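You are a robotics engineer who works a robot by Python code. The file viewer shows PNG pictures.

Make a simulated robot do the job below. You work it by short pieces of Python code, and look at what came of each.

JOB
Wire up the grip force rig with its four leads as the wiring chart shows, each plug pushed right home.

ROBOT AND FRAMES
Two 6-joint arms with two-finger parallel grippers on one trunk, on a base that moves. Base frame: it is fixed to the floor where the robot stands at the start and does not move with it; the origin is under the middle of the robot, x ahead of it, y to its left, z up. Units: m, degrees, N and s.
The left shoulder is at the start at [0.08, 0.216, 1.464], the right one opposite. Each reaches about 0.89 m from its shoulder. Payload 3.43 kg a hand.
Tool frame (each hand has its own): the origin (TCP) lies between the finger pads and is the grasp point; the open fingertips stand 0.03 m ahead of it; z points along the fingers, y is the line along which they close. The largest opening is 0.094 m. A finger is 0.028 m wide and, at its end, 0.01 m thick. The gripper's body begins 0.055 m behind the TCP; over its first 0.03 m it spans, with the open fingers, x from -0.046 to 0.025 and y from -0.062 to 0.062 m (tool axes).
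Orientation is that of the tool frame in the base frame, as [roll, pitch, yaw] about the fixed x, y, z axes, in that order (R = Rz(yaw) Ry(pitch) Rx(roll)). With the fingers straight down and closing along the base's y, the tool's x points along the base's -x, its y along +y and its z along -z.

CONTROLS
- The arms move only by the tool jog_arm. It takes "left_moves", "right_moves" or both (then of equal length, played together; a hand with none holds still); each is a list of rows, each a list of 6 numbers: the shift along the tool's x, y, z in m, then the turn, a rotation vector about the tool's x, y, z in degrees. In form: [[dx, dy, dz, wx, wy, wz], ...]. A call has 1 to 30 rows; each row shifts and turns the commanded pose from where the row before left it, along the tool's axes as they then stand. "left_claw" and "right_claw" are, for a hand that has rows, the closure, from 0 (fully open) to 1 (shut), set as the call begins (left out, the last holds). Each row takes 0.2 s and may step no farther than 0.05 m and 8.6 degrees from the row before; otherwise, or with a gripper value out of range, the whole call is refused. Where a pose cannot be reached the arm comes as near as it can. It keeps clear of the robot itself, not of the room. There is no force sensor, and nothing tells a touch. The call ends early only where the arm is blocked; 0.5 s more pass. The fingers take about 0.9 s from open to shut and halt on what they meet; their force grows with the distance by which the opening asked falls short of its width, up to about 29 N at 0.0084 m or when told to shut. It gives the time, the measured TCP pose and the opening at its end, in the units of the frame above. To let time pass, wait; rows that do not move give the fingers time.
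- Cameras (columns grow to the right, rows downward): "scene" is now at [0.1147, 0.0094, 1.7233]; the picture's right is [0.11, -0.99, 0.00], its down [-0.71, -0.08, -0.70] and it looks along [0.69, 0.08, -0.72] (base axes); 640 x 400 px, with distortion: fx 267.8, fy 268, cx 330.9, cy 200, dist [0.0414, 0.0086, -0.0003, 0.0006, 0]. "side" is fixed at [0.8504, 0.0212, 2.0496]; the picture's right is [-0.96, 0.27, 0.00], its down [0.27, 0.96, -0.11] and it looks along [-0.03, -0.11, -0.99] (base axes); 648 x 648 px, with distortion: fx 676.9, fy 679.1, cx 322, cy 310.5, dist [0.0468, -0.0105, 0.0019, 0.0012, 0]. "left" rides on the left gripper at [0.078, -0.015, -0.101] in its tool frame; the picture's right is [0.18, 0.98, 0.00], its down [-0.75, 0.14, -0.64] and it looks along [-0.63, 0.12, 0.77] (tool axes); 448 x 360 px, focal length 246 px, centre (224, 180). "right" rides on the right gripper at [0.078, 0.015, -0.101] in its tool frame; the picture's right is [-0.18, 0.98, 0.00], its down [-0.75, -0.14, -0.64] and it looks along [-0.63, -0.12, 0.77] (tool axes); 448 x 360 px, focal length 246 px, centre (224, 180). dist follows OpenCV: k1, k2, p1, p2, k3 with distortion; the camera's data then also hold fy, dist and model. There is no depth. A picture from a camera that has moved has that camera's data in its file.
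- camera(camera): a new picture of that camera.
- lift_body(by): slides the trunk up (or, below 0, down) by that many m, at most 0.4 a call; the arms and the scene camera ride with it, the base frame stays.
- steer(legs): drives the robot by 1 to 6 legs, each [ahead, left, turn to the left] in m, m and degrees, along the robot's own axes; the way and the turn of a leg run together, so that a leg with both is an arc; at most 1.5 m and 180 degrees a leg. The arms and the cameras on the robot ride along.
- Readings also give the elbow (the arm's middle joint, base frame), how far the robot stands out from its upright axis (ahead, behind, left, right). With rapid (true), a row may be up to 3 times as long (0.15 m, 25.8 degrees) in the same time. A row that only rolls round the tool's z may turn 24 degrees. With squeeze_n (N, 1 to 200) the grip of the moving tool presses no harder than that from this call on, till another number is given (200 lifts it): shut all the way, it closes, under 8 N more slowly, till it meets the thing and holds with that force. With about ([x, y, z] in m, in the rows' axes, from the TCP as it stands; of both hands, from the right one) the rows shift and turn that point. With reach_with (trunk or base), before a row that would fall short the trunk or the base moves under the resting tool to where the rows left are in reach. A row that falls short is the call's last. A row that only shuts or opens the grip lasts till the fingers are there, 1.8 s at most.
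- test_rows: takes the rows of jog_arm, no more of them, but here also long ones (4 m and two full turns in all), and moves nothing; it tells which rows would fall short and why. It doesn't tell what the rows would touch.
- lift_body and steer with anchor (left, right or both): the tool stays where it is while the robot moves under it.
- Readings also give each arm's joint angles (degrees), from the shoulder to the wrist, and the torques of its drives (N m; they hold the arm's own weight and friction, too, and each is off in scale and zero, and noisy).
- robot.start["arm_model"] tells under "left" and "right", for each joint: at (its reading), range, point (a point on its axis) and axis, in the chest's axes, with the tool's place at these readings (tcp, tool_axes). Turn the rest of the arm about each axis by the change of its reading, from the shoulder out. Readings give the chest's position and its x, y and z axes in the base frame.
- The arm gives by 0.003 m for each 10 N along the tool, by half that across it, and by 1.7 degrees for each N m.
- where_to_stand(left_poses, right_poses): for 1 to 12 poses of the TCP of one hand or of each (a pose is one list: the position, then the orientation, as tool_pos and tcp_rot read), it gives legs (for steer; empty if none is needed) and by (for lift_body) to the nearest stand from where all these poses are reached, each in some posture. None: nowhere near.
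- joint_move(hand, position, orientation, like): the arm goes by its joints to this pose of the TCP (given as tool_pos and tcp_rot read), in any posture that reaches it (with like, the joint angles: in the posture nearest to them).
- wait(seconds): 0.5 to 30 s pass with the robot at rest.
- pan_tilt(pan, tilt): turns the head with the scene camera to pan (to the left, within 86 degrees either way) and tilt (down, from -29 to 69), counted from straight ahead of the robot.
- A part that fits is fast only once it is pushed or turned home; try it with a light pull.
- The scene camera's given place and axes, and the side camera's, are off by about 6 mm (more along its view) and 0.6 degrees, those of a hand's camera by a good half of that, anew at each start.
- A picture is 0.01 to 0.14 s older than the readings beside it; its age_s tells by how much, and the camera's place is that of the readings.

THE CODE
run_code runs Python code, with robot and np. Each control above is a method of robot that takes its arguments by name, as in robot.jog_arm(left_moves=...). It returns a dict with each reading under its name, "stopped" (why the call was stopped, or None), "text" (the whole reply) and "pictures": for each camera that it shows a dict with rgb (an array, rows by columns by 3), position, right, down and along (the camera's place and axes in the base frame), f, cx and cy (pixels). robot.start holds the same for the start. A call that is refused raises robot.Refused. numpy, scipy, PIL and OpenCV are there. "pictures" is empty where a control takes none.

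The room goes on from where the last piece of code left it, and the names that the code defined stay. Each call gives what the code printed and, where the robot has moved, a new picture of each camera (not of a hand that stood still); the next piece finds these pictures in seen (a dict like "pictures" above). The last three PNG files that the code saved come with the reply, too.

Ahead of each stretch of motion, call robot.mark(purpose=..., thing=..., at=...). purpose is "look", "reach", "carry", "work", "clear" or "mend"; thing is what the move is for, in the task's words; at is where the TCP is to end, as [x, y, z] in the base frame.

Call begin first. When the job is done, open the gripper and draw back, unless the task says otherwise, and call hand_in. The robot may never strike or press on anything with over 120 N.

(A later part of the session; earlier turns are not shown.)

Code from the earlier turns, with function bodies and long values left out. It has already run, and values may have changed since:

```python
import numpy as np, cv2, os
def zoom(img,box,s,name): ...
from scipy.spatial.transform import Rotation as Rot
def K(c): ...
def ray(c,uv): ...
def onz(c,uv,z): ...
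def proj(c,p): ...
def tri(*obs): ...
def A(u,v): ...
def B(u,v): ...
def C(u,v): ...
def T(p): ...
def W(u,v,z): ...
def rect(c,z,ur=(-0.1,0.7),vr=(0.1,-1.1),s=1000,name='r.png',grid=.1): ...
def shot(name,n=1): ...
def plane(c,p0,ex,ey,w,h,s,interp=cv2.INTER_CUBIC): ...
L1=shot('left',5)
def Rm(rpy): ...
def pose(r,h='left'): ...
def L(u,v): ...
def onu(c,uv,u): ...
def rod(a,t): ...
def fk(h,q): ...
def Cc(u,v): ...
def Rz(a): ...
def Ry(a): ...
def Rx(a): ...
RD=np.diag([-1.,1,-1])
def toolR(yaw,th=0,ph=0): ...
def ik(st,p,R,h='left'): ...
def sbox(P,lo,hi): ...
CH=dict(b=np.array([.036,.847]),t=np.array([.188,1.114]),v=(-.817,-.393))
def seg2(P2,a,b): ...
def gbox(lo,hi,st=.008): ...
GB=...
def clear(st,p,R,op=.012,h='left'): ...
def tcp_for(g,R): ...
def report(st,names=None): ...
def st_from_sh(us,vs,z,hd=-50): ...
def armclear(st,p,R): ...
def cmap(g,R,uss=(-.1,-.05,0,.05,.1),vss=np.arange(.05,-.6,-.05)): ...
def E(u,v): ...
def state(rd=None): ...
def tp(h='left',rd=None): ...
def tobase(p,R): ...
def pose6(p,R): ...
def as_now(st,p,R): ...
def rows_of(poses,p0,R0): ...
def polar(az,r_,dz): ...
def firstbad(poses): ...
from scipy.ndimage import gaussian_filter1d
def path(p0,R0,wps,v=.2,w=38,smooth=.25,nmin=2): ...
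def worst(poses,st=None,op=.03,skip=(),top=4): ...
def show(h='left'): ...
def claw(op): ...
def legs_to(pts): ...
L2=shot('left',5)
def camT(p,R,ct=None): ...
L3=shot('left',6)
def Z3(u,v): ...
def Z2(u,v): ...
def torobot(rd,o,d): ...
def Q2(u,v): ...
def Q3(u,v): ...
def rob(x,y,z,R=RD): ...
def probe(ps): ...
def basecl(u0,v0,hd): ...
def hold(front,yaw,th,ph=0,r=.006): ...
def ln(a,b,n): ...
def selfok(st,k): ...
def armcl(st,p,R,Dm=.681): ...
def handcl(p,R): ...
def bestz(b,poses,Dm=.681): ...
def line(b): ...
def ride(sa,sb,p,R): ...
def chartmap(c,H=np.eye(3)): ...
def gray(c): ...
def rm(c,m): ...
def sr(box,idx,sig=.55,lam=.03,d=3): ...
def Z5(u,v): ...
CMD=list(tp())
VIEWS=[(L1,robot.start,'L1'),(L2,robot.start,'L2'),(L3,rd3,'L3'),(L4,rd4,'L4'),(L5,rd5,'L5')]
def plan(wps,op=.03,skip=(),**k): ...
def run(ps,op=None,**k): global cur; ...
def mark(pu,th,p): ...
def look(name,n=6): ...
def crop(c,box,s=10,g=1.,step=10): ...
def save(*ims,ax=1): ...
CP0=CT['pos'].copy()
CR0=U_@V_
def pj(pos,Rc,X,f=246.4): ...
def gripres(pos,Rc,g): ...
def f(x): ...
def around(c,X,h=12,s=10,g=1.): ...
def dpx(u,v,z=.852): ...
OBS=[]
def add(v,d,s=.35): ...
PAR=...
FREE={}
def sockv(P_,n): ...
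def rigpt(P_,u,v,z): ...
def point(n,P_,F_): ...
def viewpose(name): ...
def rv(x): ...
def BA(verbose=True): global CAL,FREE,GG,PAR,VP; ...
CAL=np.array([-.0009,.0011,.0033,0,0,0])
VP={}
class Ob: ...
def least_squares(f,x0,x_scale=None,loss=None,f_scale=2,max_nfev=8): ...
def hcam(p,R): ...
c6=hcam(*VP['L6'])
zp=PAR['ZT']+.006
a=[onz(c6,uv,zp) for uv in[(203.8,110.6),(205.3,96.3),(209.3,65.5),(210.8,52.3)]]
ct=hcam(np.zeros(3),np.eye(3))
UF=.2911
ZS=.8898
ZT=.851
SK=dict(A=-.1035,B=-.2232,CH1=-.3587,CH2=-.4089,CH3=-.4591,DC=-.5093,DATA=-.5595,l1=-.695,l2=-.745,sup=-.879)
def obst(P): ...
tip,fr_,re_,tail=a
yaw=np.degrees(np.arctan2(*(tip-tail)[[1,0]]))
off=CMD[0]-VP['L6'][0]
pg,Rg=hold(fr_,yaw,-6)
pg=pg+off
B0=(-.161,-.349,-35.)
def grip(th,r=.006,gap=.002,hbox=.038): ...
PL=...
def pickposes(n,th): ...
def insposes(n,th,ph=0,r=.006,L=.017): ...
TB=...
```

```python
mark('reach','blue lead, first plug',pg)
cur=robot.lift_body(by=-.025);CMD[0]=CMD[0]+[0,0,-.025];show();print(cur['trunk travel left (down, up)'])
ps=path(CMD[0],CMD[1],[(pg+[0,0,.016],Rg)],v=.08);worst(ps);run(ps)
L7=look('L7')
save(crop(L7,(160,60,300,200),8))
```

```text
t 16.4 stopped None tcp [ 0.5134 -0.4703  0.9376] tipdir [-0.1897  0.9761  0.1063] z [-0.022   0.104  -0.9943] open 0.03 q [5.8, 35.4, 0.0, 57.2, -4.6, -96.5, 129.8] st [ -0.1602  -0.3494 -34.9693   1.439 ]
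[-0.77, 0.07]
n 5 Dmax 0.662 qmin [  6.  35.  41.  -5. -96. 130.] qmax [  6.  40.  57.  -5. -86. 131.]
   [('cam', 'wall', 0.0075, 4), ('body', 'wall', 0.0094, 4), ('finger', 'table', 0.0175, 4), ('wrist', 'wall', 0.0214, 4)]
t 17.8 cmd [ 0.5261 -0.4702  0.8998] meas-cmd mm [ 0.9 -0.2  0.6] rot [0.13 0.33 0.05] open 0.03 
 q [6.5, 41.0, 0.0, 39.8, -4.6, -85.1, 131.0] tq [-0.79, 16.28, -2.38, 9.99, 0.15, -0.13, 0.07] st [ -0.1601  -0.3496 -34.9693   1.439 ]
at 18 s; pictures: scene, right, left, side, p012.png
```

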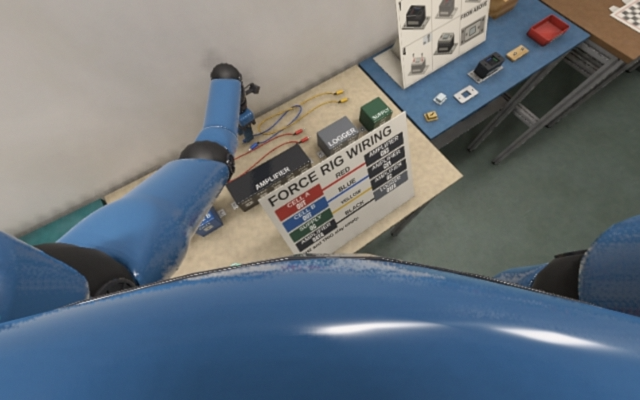

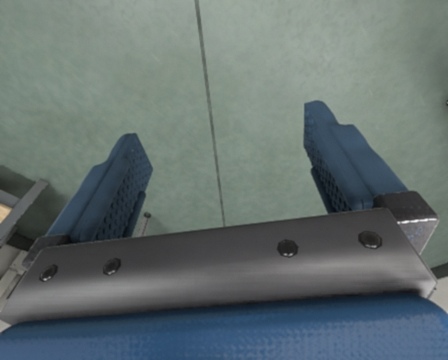

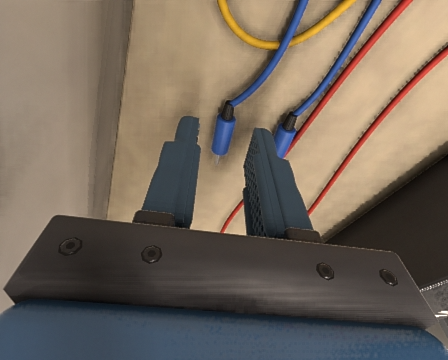

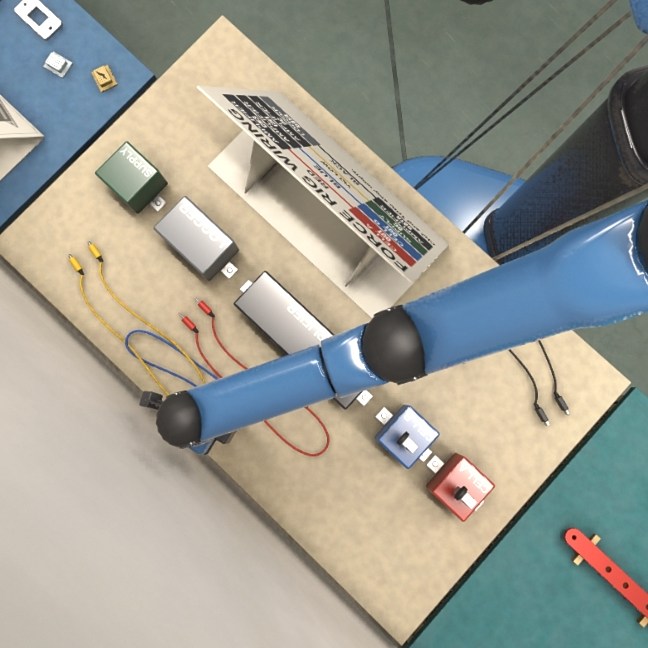

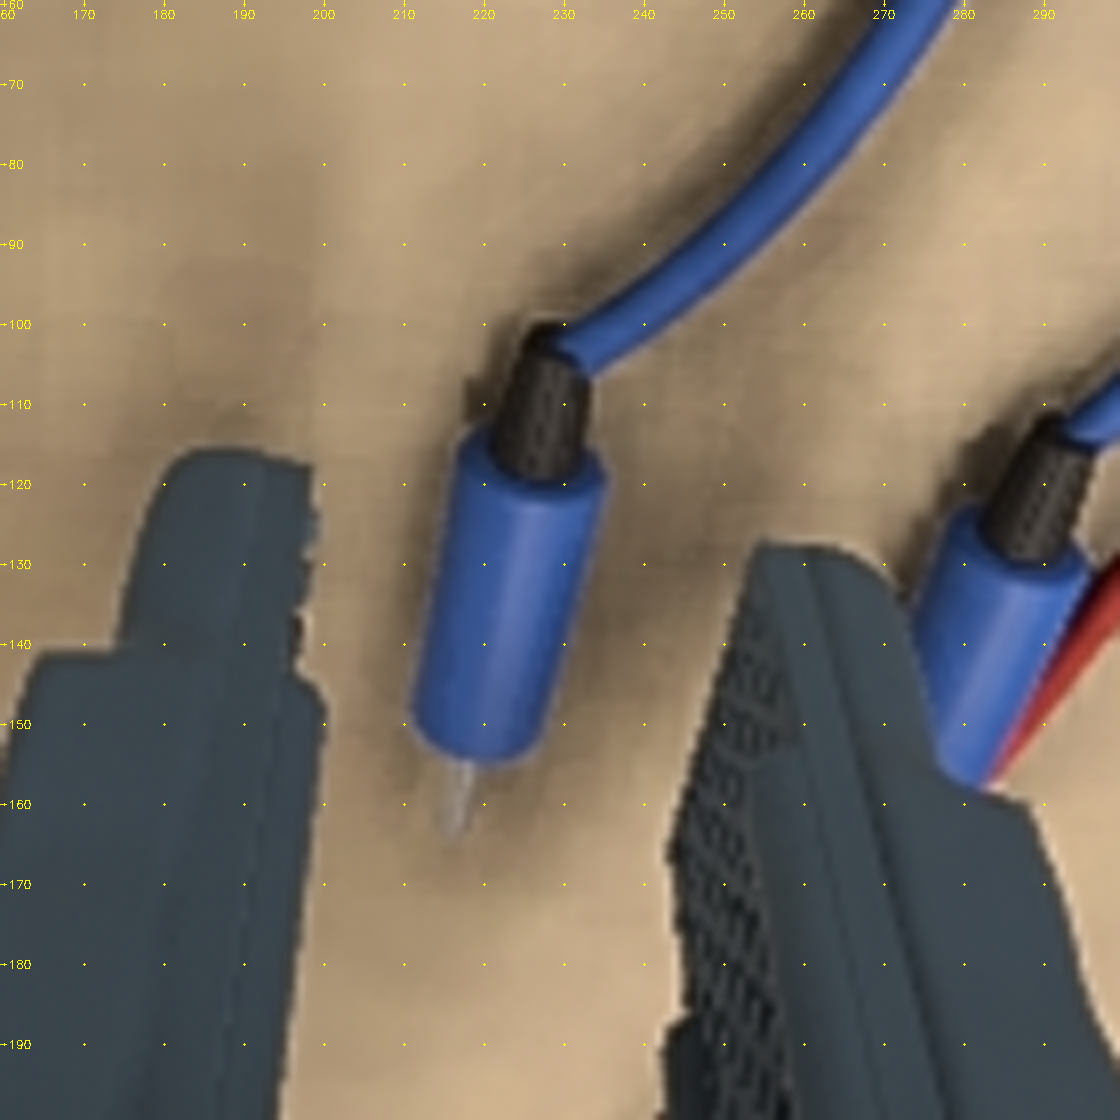

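```python
FREE['b1fr']=[.5225,-.452];FREE['b1re']=[.5276,-.4772]
add('L6',dict(b1fr=(205.3,96.3),b1re=(209.3,65.5)),.4)
add('L7',dict(b1tip=(216.2,164.8),b1tail=(229.3,103.),b2tail=(292.5,114.8),b1fr=(219.3,149.5),b1re=(226.2,117.8)),.45)
BA()
p,R=VP['L7'];print('true-cmd',p-CMD[0],Rot.from_matrix(R@CMD[1].T).as_rotvec(degrees=True))
for n in('b1tip','b1fr','b1re','b1tail'):
    X=point(n,PAR,FREE);print(n,X,'in tool after 16 mm',R.T@(X-p+[0,0,.016]))
print('finger corner above table after 16 mm',(p+R@[.014,0,.03])[2]-.016-PAR['ZT'])
```

```text
cost 37.96921970475495 cal mm [-0.858   1.0937  3.1323] deg [-0.1225  0.13    0.1175] sd [0.5398 0.2921 0.7281] [0.0791 0.1855 0.0886] ztip 0.02987005762795842
{'UF': (0.291, 1.2), 'yaw': (-0.0021, 1.8), 'ZS': (0.8899, 1.8), 'ZT': (0.8512, 1.2), 'vA': (-0.1034, 0.8), 'vB': (-0.2231, 0.9), 'vM': (-0.4588, 2.3), 'pitch': (0.0502, 0.5), 'pw': (0.0241, 0.2), 'ph': (0.0198, 0.3), 'ut': (0.3309, 0.7), 'cu': (0.18, 1.3), 'cz': (1.1152, 2.1), 'rj': (0.006, 0.2), 'u0': (-0.0078, 1.4)}
{'tAl': [-0.0566], 'tAr': [-0.1503], 'tBr': [-0.2702], 'tMl': [-0.3163], 'tLl': [-0.6461], 'tSl': [-0.826], 'CTL': [-0.3884], 'CTR': [-0.8103], 'TFR': [-0.9916], 'TFL': [0.0047], 'cb': [0.2197, -0.3894], 'gus': [0.209, -0.4739], 'CBR': [0.0247, -0.8075], 'TBR': [0.5864, -0.9906], 'y1': [0.5098, -0.8524], 'y2': [0.47, -0.8443], 'y1tail': [0.5139, -0.8284], 'y2tail': [0.4744, -0.8214], 'b1tip': [0.5192, -0.4384], 'b1tail': [0.5295, -0.4865], 'b2tip': [0.4813, -0.4463], 'b2tail': [0.4914, -0.4945], 'r1tip': [0.4472, -0.6584], 'r1tail': [0.4492, -0.6092], 'r2tip': [0.4079, -0.6574], 'r2tail': [0.4101, -0.6077], 'b1fr': [0.5222, -0.452], 'b1re': [0.5274, -0.4769]}
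[(0.94, 'S3', 'CBR'), (0.89, 'S5', 'CBR'), (0.77, 'S3', 'TFR'), (0.67, 'D', 'r2tip'), (0.65, 'D', 'b1tip'), (0.55, 'S1', 'CBR'), (0.53, 'D', 'CBR'), (0.48, 'L5', 'b1tip')]
L1 [-0.3 -0.1  0.4] [-0.02 -0.02 -0.  ]
L2 [ 0.3 -0.  -0.5] [ 0.03 -0.01 -0.03]
L3 [-0.7  0.7  1.6] [0.03 0.05 0.02]
L4 [ 0.7 -0.2 -0.4] [ 0.   -0.06  0.02]
L5 [ 0.3  0.2 -0.5] [ 0.02  0.   -0.02]
L6 [-0.9  0.6  0. ] [-0.01 -0.01 -0.04]
L7 [-0.3 -0.5 -0.1] [-0.05 -0.09 -0.03]
D [-0.9  4.3  3.1] [-0.19  0.33 -0.05]
true-cmd [ 0.0007 -0.0007  0.0005] [0.0831 0.2399 0.0249]
b1tip [ 0.5192 -0.4384  0.8572] in tool after 16 mm [-0.0302  0.0005  0.0305]
b1fr [ 0.5222 -0.452   0.8572] in tool after 16 mm [-0.0164  0.0004  0.029 ]
b1re [ 0.5274 -0.4769  0.8572] in tool after 16 mm [0.0089 0.0005 0.0263]
b1tail [ 0.5295 -0.4865  0.8572] in tool after 16 mm [0.0187 0.0005 0.0252]
finger corner above table after 16 mm 0.0017590961230037339
at 18 s; pictures: none, as the robot has not moved
```

```python
def shut(op=0.):
    run([(CMD[0].copy(),CMD[1].copy())],op=op)
ps=path(CMD[0],CMD[1],[(CMD[0]+[0,0,-.0172],CMD[1])],v=.05);run(ps)
L8=look('L8',4)
shut()
L9=look('L9',4)
save(crop(L8,(190,95,270,195),7,1.3),crop(L9,(190,95,270,195),7,1.3))
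```

```text
t 19.4 cmd [ 0.5261 -0.4702  0.8826] meas-cmd mm [ 1.8  0.  -1.5] rot [0.13 0.33 0.05] open 0.03 
 q [6.5, 42.8, 0.0, 33.3, -4.6, -80.3, 131.4] tq [-0.49, 16.46, -2.44, 9.72, 0.1, -0.17, 0.09] st [ -0.1599  -0.3498 -34.9693   1.439 ]
t 20.4 cmd [ 0.5261 -0.4702  0.8826] meas-cmd mm [ 2.1 -0.1 -1.1] rot [0.13 0.33 0.05] open 0.0107 
 q [6.5, 42.9, 0.0, 33.1, -4.6, -80.2, 131.5] tq [-0.38, 16.22, -2.44, 9.45, 0.13, -0.06, 0.18] st [ -0.1599  -0.3497 -34.9693   1.439 ]
at 20 s; pictures: scene, left, side, p013.png
```

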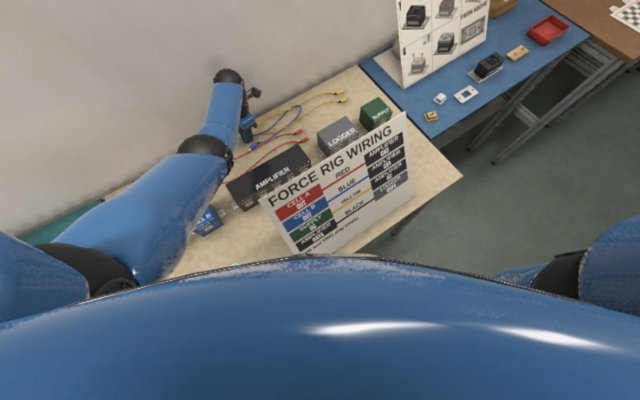

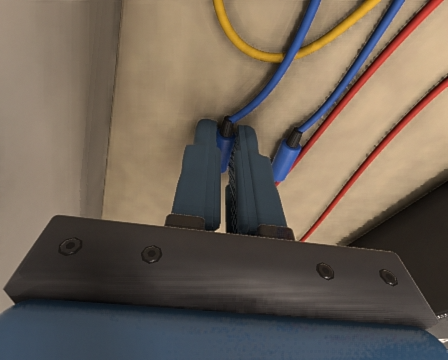

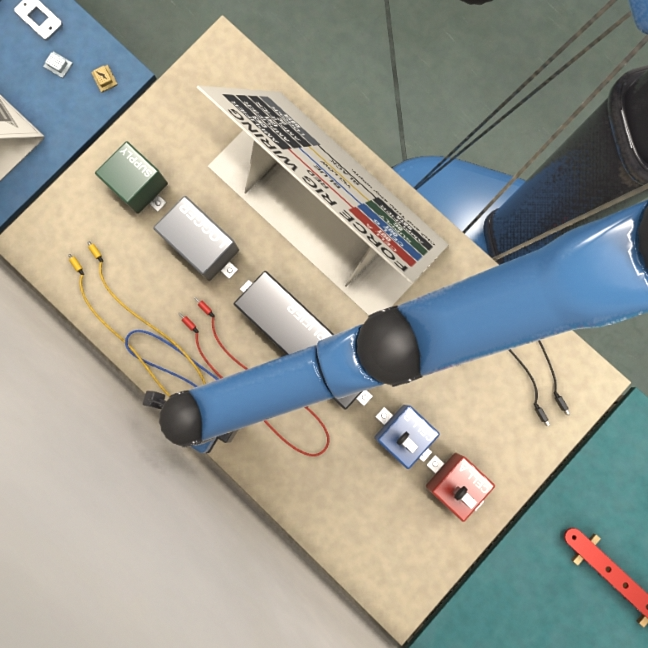

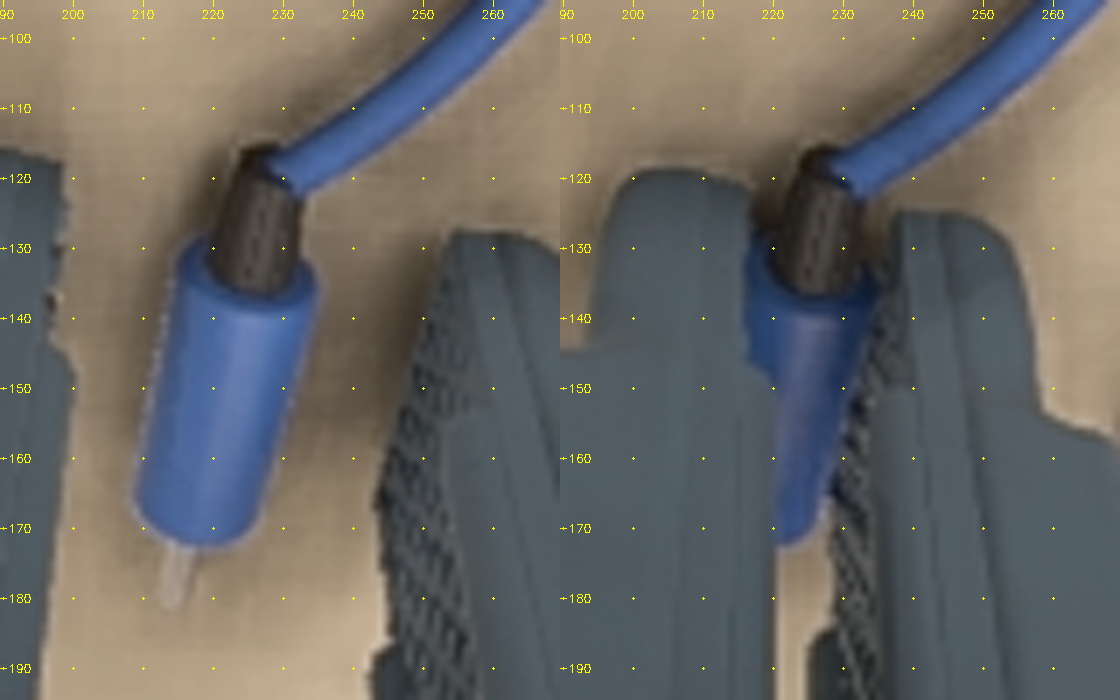

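```python
add('L8',dict(b1tip=(213.7,181.5),b1tail=(228.3,119.),b1fr=(217.6,166.5),b1re=(224.9,134.3)),.45)
save(crop(L8,(265,110,320,190),8),crop(L7,(265,100,320,180),8))
BA(False)
def intool(v,names):
    p,R=VP[v];return [R.T@(point(n,PAR,FREE)-p) for n in names]
for v,(c,_,_2) in(('L7',VIEWS[-3]),('L8',VIEWS[-2])):
    p,R=VP[v];print(v,'true-cmd',(p-c['cmd'][0])*1000,'true-meas',(p-tp('left',c['rd'])[0])*1000)
print(intool('L8',['b1tip','b1fr','b1re','b1tail']))
def fkT(rd,h='left'):
    p,R,_,_=fk(h,rd[h+'_joint angles']);return p
for c,rd,n in VIEWS[-5:]:
    print(n,(fkT(rd)*1000).round(1),(Rz(35)@(tp('left',rd)[0]-[-.161,-.349,rd['chest position'][2]])*1000).round(1), (Rz(35)@(c['cmd'][0]-[-.161,-.349,1.4645 if n=='L6' else 1.4395])*1000).round(1) if 'cmd' in c else '')
```

```text
L7 true-cmd [ 0.9682 -0.6592  0.3409] true-meas [ 0.0339 -0.4156 -0.2969]
L8 true-cmd [ 0.117  -0.2563 -0.3167] true-meas [-1.6936 -0.2991  1.1454]
[array([-0.0299, -0.0004,  0.0287]), array([-0.016 , -0.0003,  0.0272]), array([ 0.0092, -0.0002,  0.0244]), array([ 0.019 , -0.0002,  0.0234])]
L5 [ 554.4  241.  -431.5] [ 553.3  240.3 -431.6] 
L6 [ 620.6  287.  -499. ] [ 621.5  287.  -499. ] [ 620.2  286.9 -500.2]
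L7 [ 632.4  295.1 -540. ] [ 633.3  295.2 -538.6] [ 632.3  294.9 -539.7]
L8 [ 632.4  294.9 -556.5] [ 633.8  295.9 -557.9] [ 632.3  294.9 -556.9]
L9 [ 632.6  294.9 -556.6] [ 634.1  296.  -557.5] [ 632.3  294.9 -556.9]
at 20 s; pictures: p014.png
```

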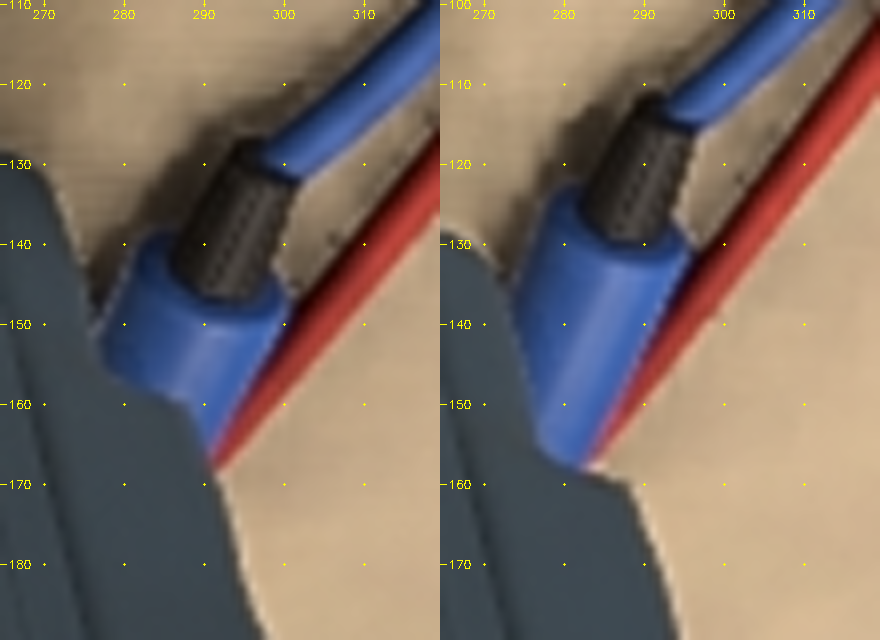

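```python
def setgrip(tip,axis_from):
    "G: plug frame in the tool (origin at the pin's tip, x along the pin, y along tool y)"
    global G
    ax=np.array(tip)-np.array(axis_from);ax/=np.linalg.norm(ax);y=np.array([0,1.,0]);y=y-ax*(ax@y);y/=np.linalg.norm(y)
    G=(np.array(tip),np.stack([ax,y,np.cross(ax,y)],1))
def attip(tip,yaw=0,ph=0,pitch=0):
    R=Rz(yaw)@Rx(-ph)@Ry(pitch)@G[1].T;return np.array(tip)-R@G[0],R
def tipnow(p=None,R=None):
    if p is None:p,R=CMD
    return p+R@G[0]
setgrip([-.0299,-.0002,.0287],[.019,-.0002,.0234]);print(G,np.degrees(np.arcsin(G[1][2,0])))
t0_=tipnow();print(t0_)
wps=[attip(t0_+[-.01,0,.045],102),attip((.46,-.375,.95),75),attip((.37,-.305,.955),25,-3),attip((.283,-.285,.935),0,-10),attip((.277,-.285,.8905),0,-10)]
ps=plan(wps,op=.011,v=.16,w=36)
c=hcam(*ps[-1]);print(proj(c,[(UF,SK[n]+d,ZS) for n in('B','CH1') for d in(-.012,.012)]))
```

```text
(array([-0.0299, -0.0002,  0.0287]), array([[-0.9942,  0.    , -0.1078],
       [ 0.    ,  1.    ,  0.    ],
       [ 0.1078,  0.    , -0.9942]])) 6.185825403166216
[ 0.5195 -0.4381  0.8571]
n 20 Dmax 0.666 qmin [   6.  -21.   39.  -12. -114.   25.] qmax [ 12.  41. 128.  -5. -83. 131.]
   [('finger', 'table', 0.0073, 0), ('cam', 'wall', 0.0091, 0), ('body', 'wall', 0.011, 0), ('finger', 'box', 0.0127, 14)]
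every row is in reach
[[275.2018 193.9795]
 [303.3533 193.8708]
 [ 77.6063 194.7427]
 [118.3452 194.5854]]
at 20 s; pictures: scene, side
```

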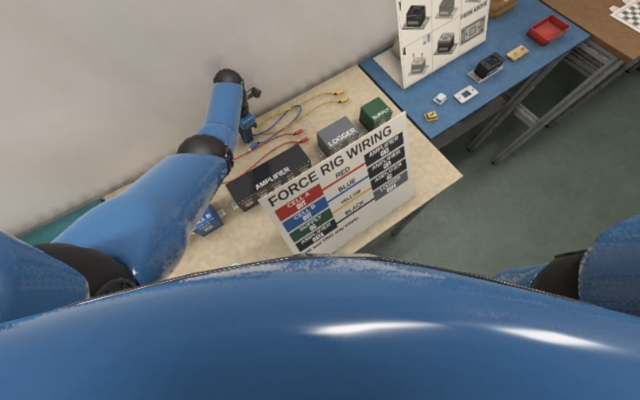

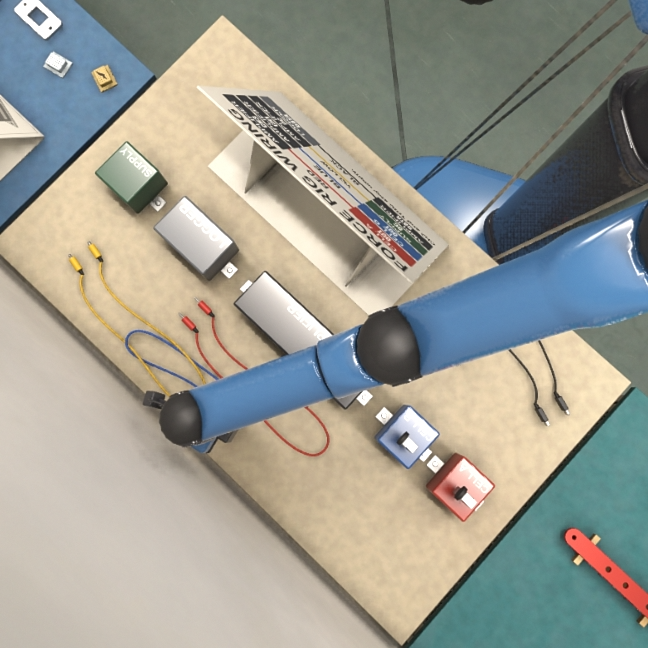

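```python
wps=[attip(t0_+[-.01,0,.045],102),attip((.46,-.372,.948),72,0,-3),attip((.375,-.298,.948),22,-3,-6),attip((.287,-.295,.925),0,-10,-2),attip((.277,-.295,.8905),0,-10)]
ps=path(CMD[0],CMD[1],wps,v=.16,w=36);worst(ps,op=.011,top=7)
t=robot.test_rows(left_moves=rows_of(ps,*CMD))['text'];print(t)
if t.startswith('every'):
    mark('carry','blue lead, first plug to CELL B OUT',attip((UF+.014,SK['B'],ZS),0,-10)[0])
    run(ps);L10=look('L10');save(crop(L10,(0,90,448,260),3,1.2,20))
```

```text
n 19 Dmax 0.666 qmin [   4.  -21.   39.  -13. -111.   27.] qmax [ 11.  40. 126.  -5. -84. 131.]
   [('finger', 'box', 0.0055, 13), ('finger', 'table', 0.008, 0), ('cam', 'wall', 0.0093, 0), ('body', 'wall', 0.0111, 0), ('cam', 'chart', 0.0212, 15), ('wrist', 'wall', 0.0231, 0), ('upper', 'chart', 0.026, 3)]
every row is in reach
t 24.7 cmd [ 0.2442 -0.2992  0.9155] meas-cmd mm [ 0.1 -0.5  0.6] rot [ 0.04 -0.11 -0.02] open 0.0107 
 q [3.7, -20.6, 0.0, 122.5, -12.0, -101.5, 28.1] tq [-0.93, 1.9, -3.0, 9.19, -0.08, 0.0, 0.15] st [ -0.1601  -0.3498 -34.9693   1.439 ]
at 25 s; pictures: scene, left, side, p015.png
```

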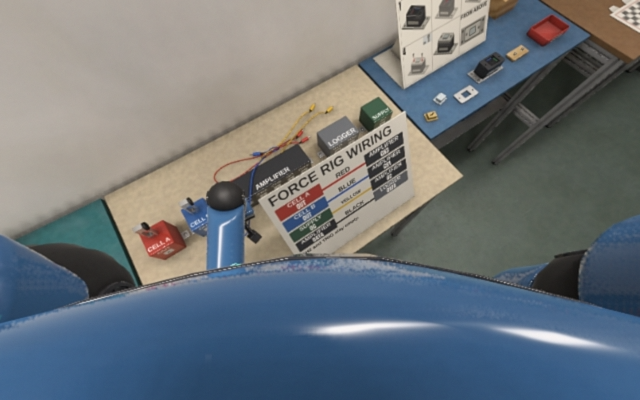

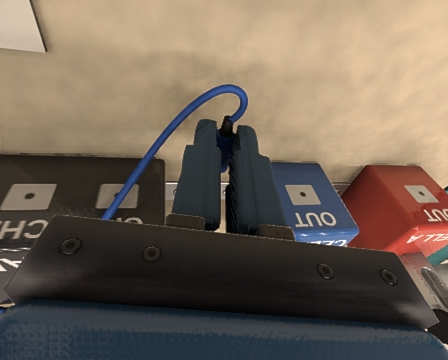

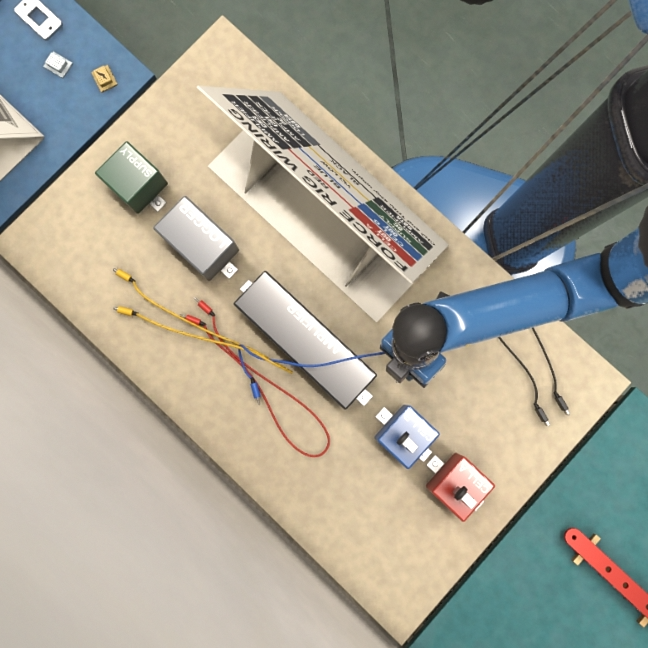

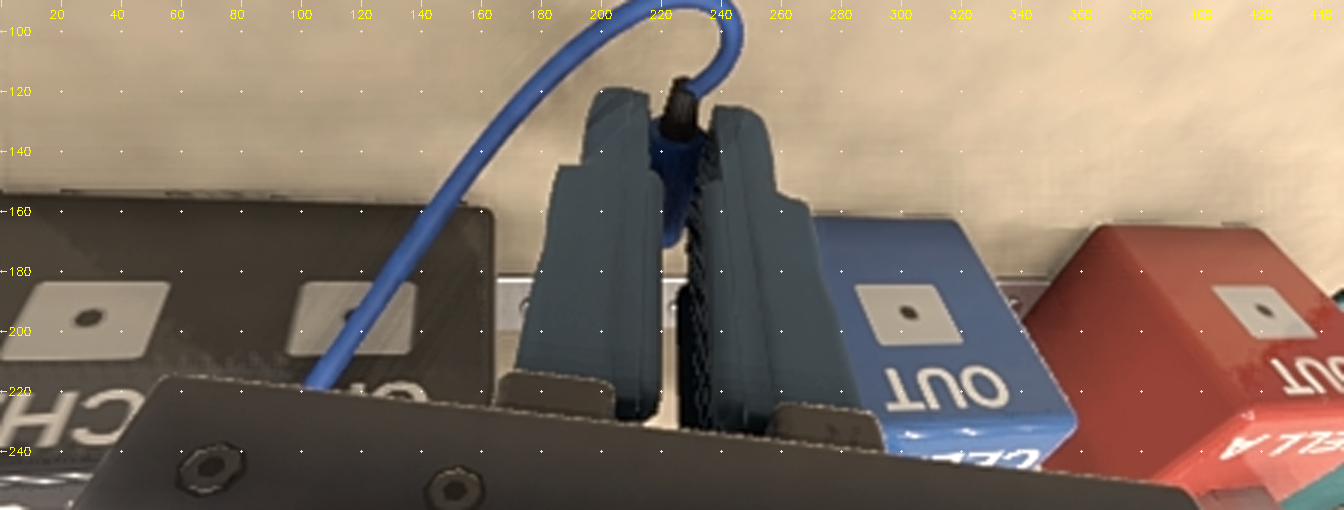

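```python
from scipy.ndimage import map_coordinates
def plate(c,cam,n,rng=3.,uv0=None):
    "sub-pixel corners of a socket's plate"
    g=c['rgb'].astype(float).mean(2);names=['BL','BR','TR','TL']
    q=np.array([proj(cam,point(n+'.'+k,PAR,FREE)) for k in names])
    if uv0 is not None: q=q+np.array(uv0)-proj(cam,point(n,PAR,FREE))
    for it in range(3):
        lines=[];cen=q.mean(0);info=[]
        for i in range(4):
            a,b=q[i],q[(i+1)%4];d=(b-a)/np.linalg.norm(b-a);nn=np.array([-d[1],d[0]]);nn*=np.sign(nn@(a-cen))
            pts=[];con=[]
            for t in np.linspace(.15,.85,24):
                s_=np.arange(-rng,rng+.01,.1);xy=a+(b-a)*t+s_[:,None]*nn
                if xy.min()<1 or xy[:,0].max()>446 or xy[:,1].max()>358: continue
                pr=map_coordinates(g,[xy[:,1],xy[:,0]],order=3,mode='nearest',prefilter=True) if False else map_coordinates(g,[xy[:,1],xy[:,0]],order=1)
                gr=np.clip(-np.gradient(pr),0,None);k=gaussian_filter1d(gr,5).argmax();w=gr*(np.abs(s_-s_[k])<1.3)
                if w.sum()<8: continue
                pts.append(a+(b-a)*t+nn*(w@s_/w.sum()));con.append(w.sum())
            if len(pts)<6: lines.append((nn,nn@a));info.append(0);continue
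            pts=np.array(pts);con=np.array(con);e=(pts-a)@nn;tt=(pts-a)@d;ok=(np.abs(e-np.median(e))<.8)&(np.abs(con/np.median(con)-1)<.35)
            if ok.sum()<5: lines.append((nn,nn@a));info.append(0);continue
            for _ in range(2):
                k1,k0=np.polyfit(tt[ok],e[ok],1);ok=ok&(np.abs(e-k1*tt-k0)<.45)
                if ok.sum()<5: break
            n2=nn-k1*d;lines.append((n2,n2@a+k0));info.append(int(ok.sum()))
        q=np.array([np.linalg.solve(np.array([lines[i-1][0],lines[i][0]]),[lines[i-1][1],lines[i][1]]) for i in range(4)]);rng=2.2
    return {n+'.'+k:q[i] for i,k in enumerate(names) if min(info[i-1],info[i])>=8},info
def addplates(v,c,names,s=.2,draw=True,uv0={}):
    global OBS
    cam=hcam(*(VP[v] if v in VP else c['cmd']));ims=[]
    for n in names:
        d,info=plate(c,cam,n,uv0=uv0.get(n));OBS=[o for o in OBS if not(o[0]==v and o[1] in d)];add(v,d,s);print(v,n,info,end='; ')
        if d and draw:
            q=np.array(list(d.values()));m=np.round(q.mean(0)).astype(int);x0,y0=np.clip(m[0]-34,0,380),np.clip(m[1]-24,0,312);im=crop(c,(x0,y0,x0+68,y0+48),5,1.2)
            for p in q: cv2.drawMarker(im,tuple(np.round((p-[x0,y0]+.5)*5).astype(int)),(255,0,255),cv2.MARKER_CROSS,9)
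            ims.append(im)
    print()
    if ims: save(*ims)
addplates('L10',L10,['CH2','CH1','B','A'])
for v,c,ns in(('L1',L1,['A']),('L2',L2,['B','CH1']),('L3',L3,['A','B','CH2','CH3','DC'])): addplates(v,c,ns,.25,False)
BA()
D7=shot('side',4);rect(D7,ZT+.005,ur=(0.22,0.6),vr=(-0.25,-0.85),s=2300,name='t1.png',grid=.05);
```

```text
L10 CH2 [24, 17, 24, 24]; L10 CH1 [15, 24, 16, 24]; L10 B [24, 24, 24, 24]; L10 A [24, 24, 24, 24]; 
L1 A [24, 24, 24, 24]; 
L2 B [24, 24, 24, 24]; L2 CH1 [21, 23, 23, 23]; 
L3 A [24, 24, 24, 24]; L3 B [24, 24, 24, 24]; L3 CH2 [24, 24, 24, 24]; L3 CH3 [24, 24, 24, 24]; L3 DC [24, 23, 24, 23]; 
cost 57.71555346533627 cal mm [-1.0154  1.0288  2.9586] deg [-0.1445  0.2142  0.1109] sd [0.4593 0.2539 0.7059] [0.067  0.1389 0.0812] ztip 0.02985025147297379
{'UF': (0.2908, 0.8), 'yaw': (-0.0015, 1.5), 'ZS': (0.8904, 1.1), 'ZT': (0.8508, 0.9), 'vA': (-0.1031, 0.7), 'vB': (-0.2227, 0.6), 'vM': (-0.4579, 1.3), 'pitch': (0.0502, 0.3), 'pw': (0.0241, 0.1), 'ph': (0.0205, 0.1), 'ut': (0.331, 0.6), 'cu': (0.1799, 1.2), 'cz': (1.115, 2.1), 'rj': (0.006, 0.2), 'u0': (-0.008, 1.2)}
{'tAl': [-0.0565], 'tAr': [-0.1497], 'tBr': [-0.2698], 'tMl': [-0.3159], 'tLl': [-0.646], 'tSl': [-0.8261], 'CTL': [-0.3882], 'CTR': [-0.8104], 'TFR': [-0.9918], 'TFL': [0.0055], 'cb': [0.2195, -0.3891], 'gus': [0.2088, -0.4736], 'CBR': [0.0248, -0.8077], 'TBR': [0.587, -0.9907], 'y1': [0.5102, -0.8524], 'y2': [0.4704, -0.8444], 'y1tail': [0.5143, -0.8284], 'y2tail': [0.4747, -0.8214], 'b1tip': [0.5196, -0.4381], 'b1tail': [0.5298, -0.4863], 'b2tip': [0.4815, -0.446], 'b2tail': [0.4916, -0.4943], 'r1tip': [0.4475, -0.6583], 'r1tail': [0.4495, -0.6091], 'r2tip': [0.4081, -0.6574], 'r2tail': [0.4103, -0.6076], 'b1fr': [0.5225, -0.4518], 'b1re': [0.5278, -0.4766]}
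[(0.95, 'S3', 'CBR'), (0.88, 'S5', 'CBR'), (0.76, 'S3', 'TFR'), (0.72, 'D', 'r2tip'), (0.57, 'D', 'b1tip'), (0.56, 'S1', 'CBR'), (0.55, 'D', 'CBR'), (0.51, 'L7', 'b1tip')]
L10 [-0.5 -0.2 -0.2] [ 0.11  0.06 -0.06]
L2 [ 0.4 -0.  -0.7] [-0.01  0.01  0.  ]
L3 [-0.7  1.1  1.5] [0.02 0.05 0.01]
L4 [ 0.8  0.  -0.3] [-0.01 -0.07  0.03]
L5 [ 0.5  0.4 -0.5] [ 0.01 -0.01  0.  ]
L6 [-0.6  0.8 -0.1] [-0.01 -0.02 -0.04]
L7 [ 0.1 -0.3 -0.3] [-0.05 -0.1  -0.03]
L8 [-1.6 -0.3  1.1] [-0.02 -0.08 -0.01]
D [-0.7  4.2  4. ] [-0.16  0.34 -0.03]
at 25 s; pictures: p016.png, t1.png
```

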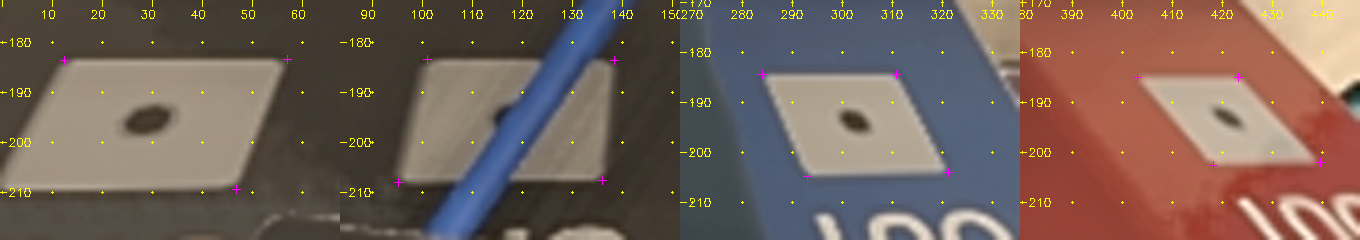

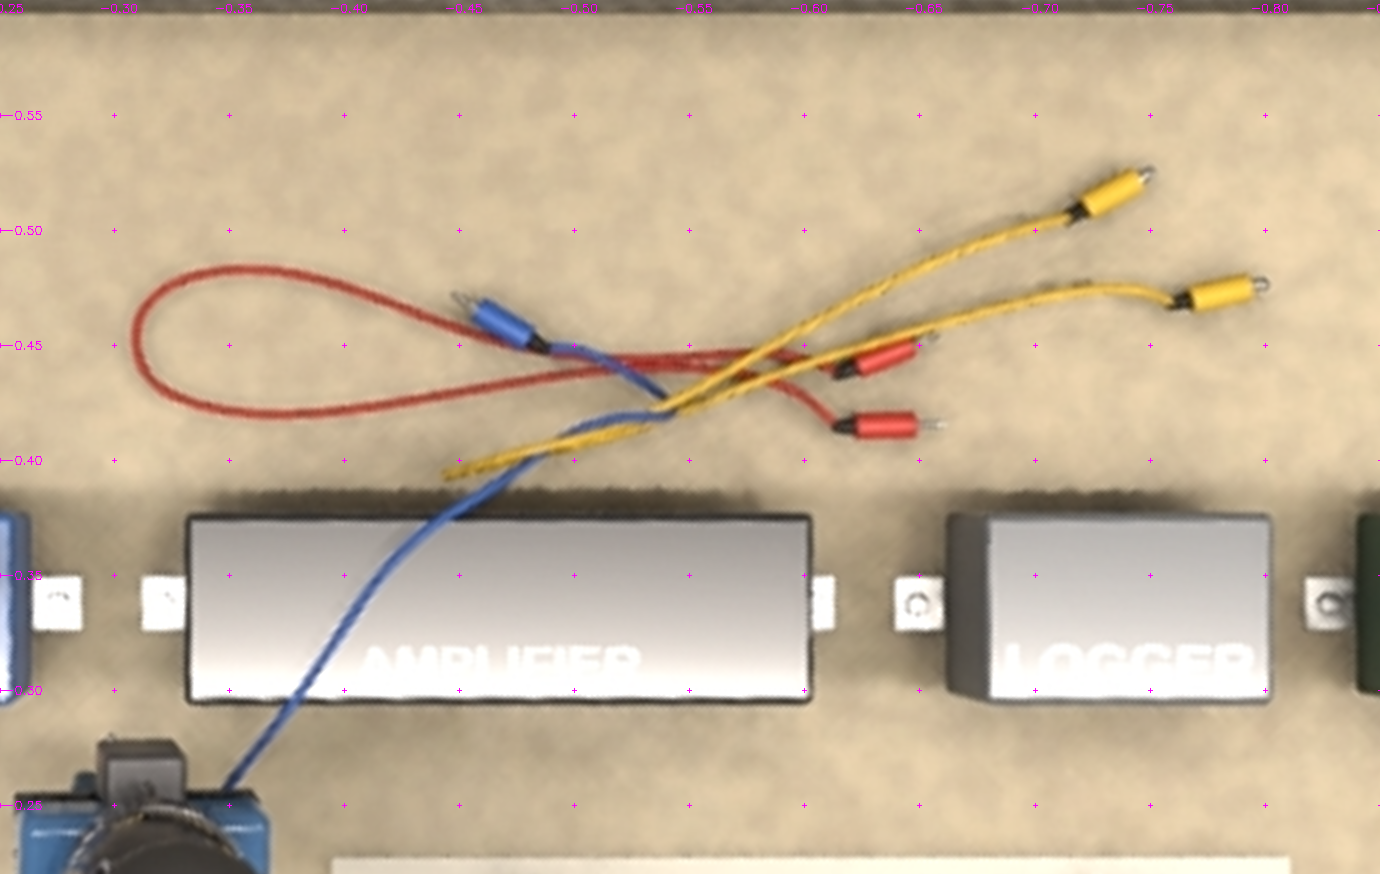

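```python
def sock(n): return point(n,PAR,FREE)
def offs(v): return tipnow()-tipnow(*VP[v])
off=offs('L10');print('cmd-true tip',off*1000,'socket',sock('B'))
c=hcam(*VP['L10'])
def face(c,cam,n,w=.036,h=.03,s=12000):
    X=sock(n);im=plane(dict(cam,rgb=c['rgb']),X+[0,w/2,h/2],np.array([0,-1.,0]),np.array([0,0,-1.]),w,h,s).copy()
    for i in range(-15,16,5):
        for j in range(-10,11,5): cv2.circle(im,(int((w/2+i/1000)*s),int((h/2+j/1000)*s)),1,(255,0,255),-1)
    return im
save(*[face(L10,c,n) for n in('B','CH2','A')])
ps=plan([attip(sock('B')+off+[-.009,-.02,0],0,-10),attip(sock('B')+off+[-.004,0,0],0,-10)],op=.011,v=.07)
run(ps);L11=look('L11');save(crop(L11,(0,90,448,260),3,1.2,20))
```

```text
cmd-true tip [ 0.3373  0.6245 -0.5118] socket [ 0.2911 -0.2227  0.8904]
n 8 Dmax 0.393 qmin [   5.  -24.  123.  -12. -101.   10.] qmax [ 23. -21. 124. -11. -97.  27.]
   [('finger', 'box', 0.0193, 7), ('block', 'bar', 0.0251, 7), ('wrist', 'chart', 0.0284, 0), ('finger', 'table', 0.0302, 4)]
every row is in reach
t 26.5 cmd [ 0.2546 -0.2263  0.9149] meas-cmd mm [-1.2 -1.9 -0.2] rot [ 0.04 -0.11 -0.02] open 0.0107 
 q [22.6, -23.5, 0.0, 124.2, -11.1, -96.6, 10.1] tq [-0.73, 1.98, -2.47, 9.19, -0.07, -0.02, 0.18] st [ -0.1601  -0.3496 -34.9693   1.439 ]
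at 27 s; pictures: scene, left, side, p017.png, p018.png
```

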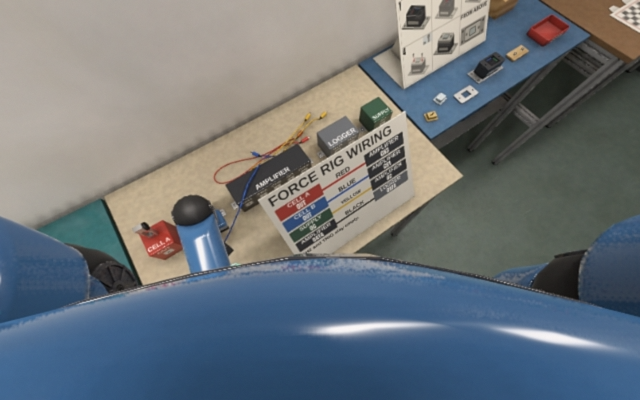

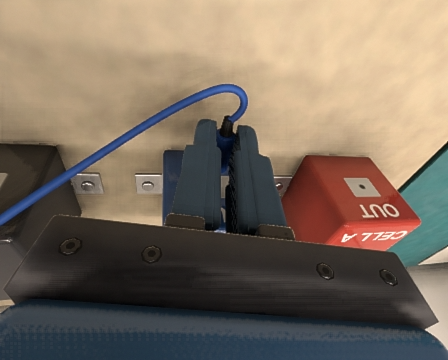

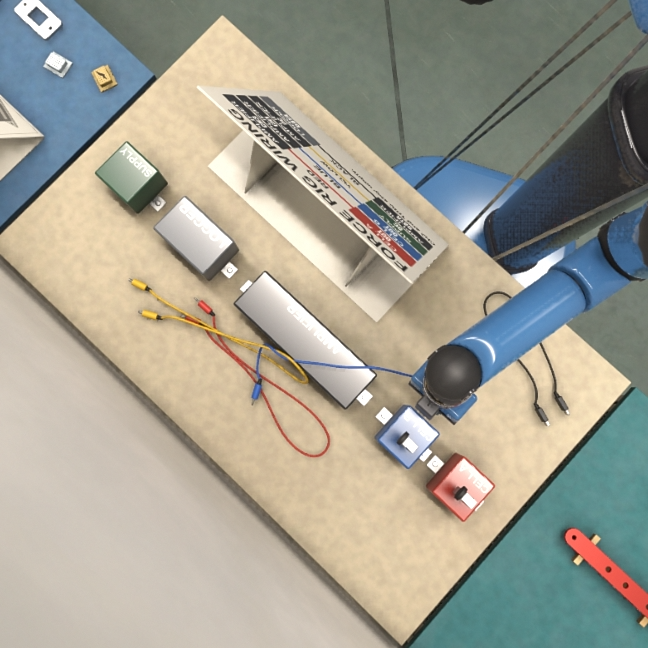

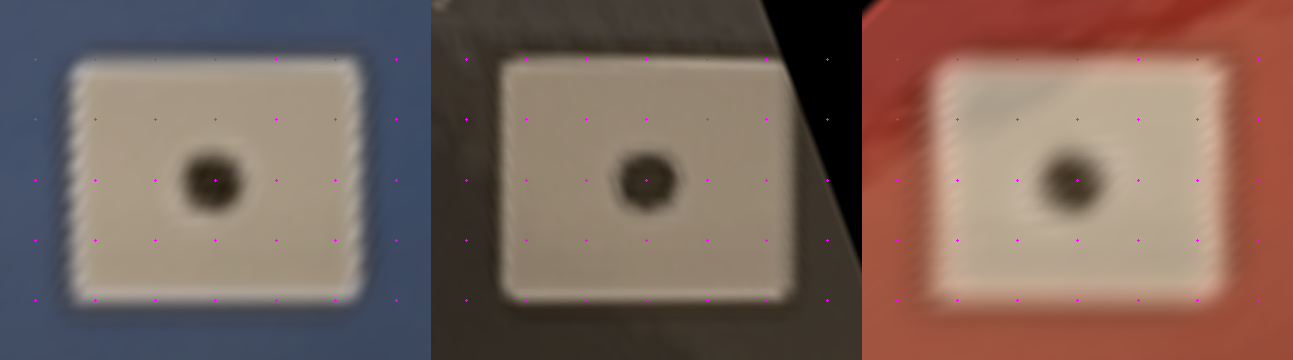

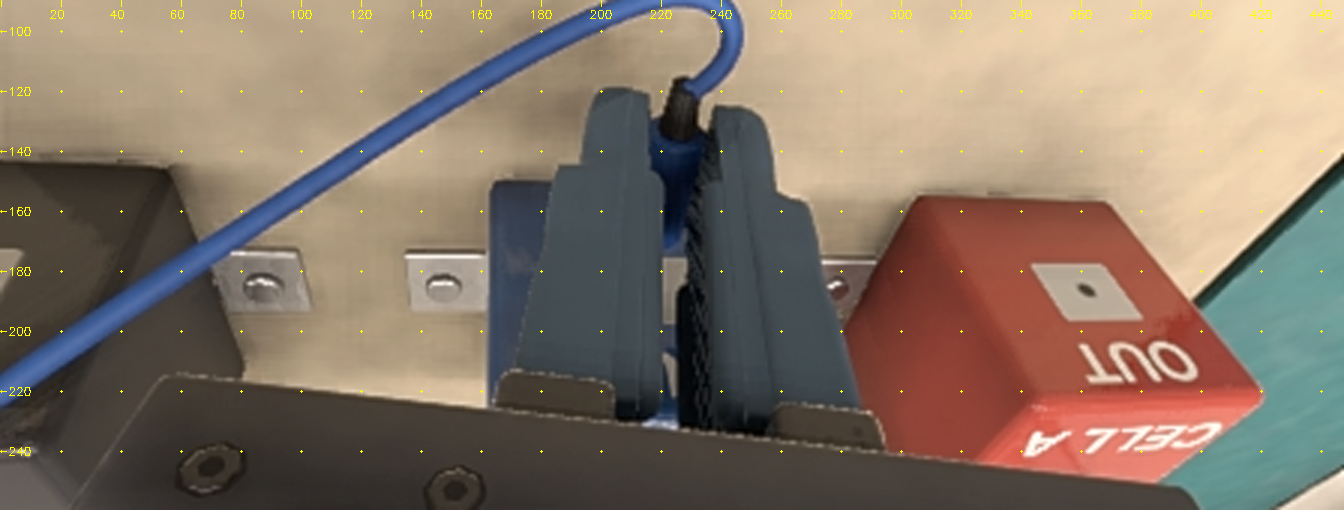

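```python
def pnp(v,c,extra=(),show=True,prior=None):
    "pose of one view from the known rig, with the commanded pose as prior"
    obs=[o for o in OBS if o[0]==v];X=np.array([point(o[1],PAR,FREE) for o in obs]);uv=np.array([o[2] for o in obs]);s_=np.array([o[3] for o in obs])[:,None]
    p0,R0=prior or c['cmd']
    def f(d):
        cam=hcam(p0+d[:3],rv(d[3:])@R0);return np.r_[((proj(cam,X)-uv)/s_).ravel(),d[:3]/.0012,d[3:]/np.radians(.2)]
    o=least_squares(f,np.zeros(6),loss='r');d=o.x;VP[v]=(p0+d[:3],rv(d[3:])@R0)
    if show: print(v,'d mm',(d[:3]*1000).round(2),'deg',np.degrees(d[3:]).round(2),'rms px %.2f'%np.sqrt(np.mean((f(d)[:-6]*np.repeat(s_,2))**2)))
def overlay(c,v,box=(190,100,270,210),s=7,socks=()):
    cam=hcam(*VP[v]);im=crop(c,box,s,1.3)
    def P_(X): return tuple(np.round((proj(cam,X)-box[:2]+.5)*s).astype(int))
    for n in socks:
        q=[P_(point(n+'.'+k,PAR,FREE)) for k in('BL','BR','TR','TL')]
        for i in range(4): cv2.line(im,q[i],q[(i+1)%4],(255,0,255),1)
        cv2.drawMarker(im,P_(sock(n)),(255,0,255),cv2.MARKER_CROSS,9)
    cv2.drawMarker(im,P_(tipnow(*VP[v])),(0,255,0),cv2.MARKER_TILTED_CROSS,9);return im
addplates('L11',L11,['A'],draw=False);pnp('L11',L11)
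print('tip-socket mm',(tipnow(*VP['L11'])-sock('B'))*1000)
save(crop(L9,(190,100,270,210),7,1.3),overlay(L11,'L11',socks=['B']))
```

```text
L11 A [24, 24, 24, 24]; 
L11 d mm [-0.28 -1.6   0.2 ] deg [ 0.01  0.02 -0.08] rms px 0.16
tip-socket mm [-3.9497 -1.02   -0.3178]
at 27 s; pictures: p019.png
```

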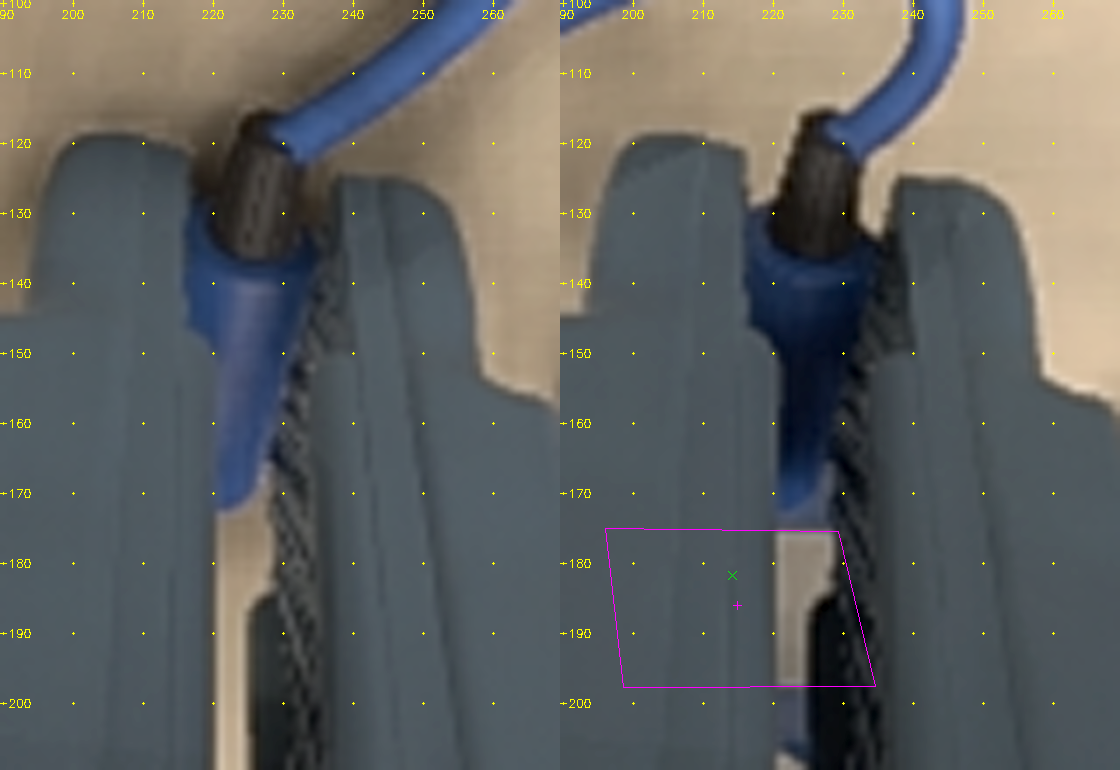

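```python
BASE=[-.1605,-.3495,-35.,1.4393]
def fkpose(rd):
    p,R,_,_=fk('left',rd['left_joint angles']);Rb=Rz(BASE[2]);return np.array([BASE[0],BASE[1],BASE[3]])+Rb@p,Rb@R
for c in(L7,L8,L10,L11):
    p,R=fkpose(c['rd']);print(((p-c['cmd'][0])*1000).round(2),Rot.from_matrix(R@c['cmd'][1].T).as_rotvec(degrees=True).round(2))
save(crop(L11,(60,160,170,205),12,1.2),crop(L10,(150,170,240,215),12,1.2),ax=0)
```

```text
[ 0.72 -0.37 -0.49] [ 0.19  0.31 -0.13]
[ 0.57 -0.48  0.23] [ 0.1   0.23 -0.11]
[-0.8  -1.2   0.41] [ 0.02  0.   -0.21]
[-0.53 -1.78 -0.58] [-0.02  0.01 -0.08]
at 27 s; pictures: p020.png
```

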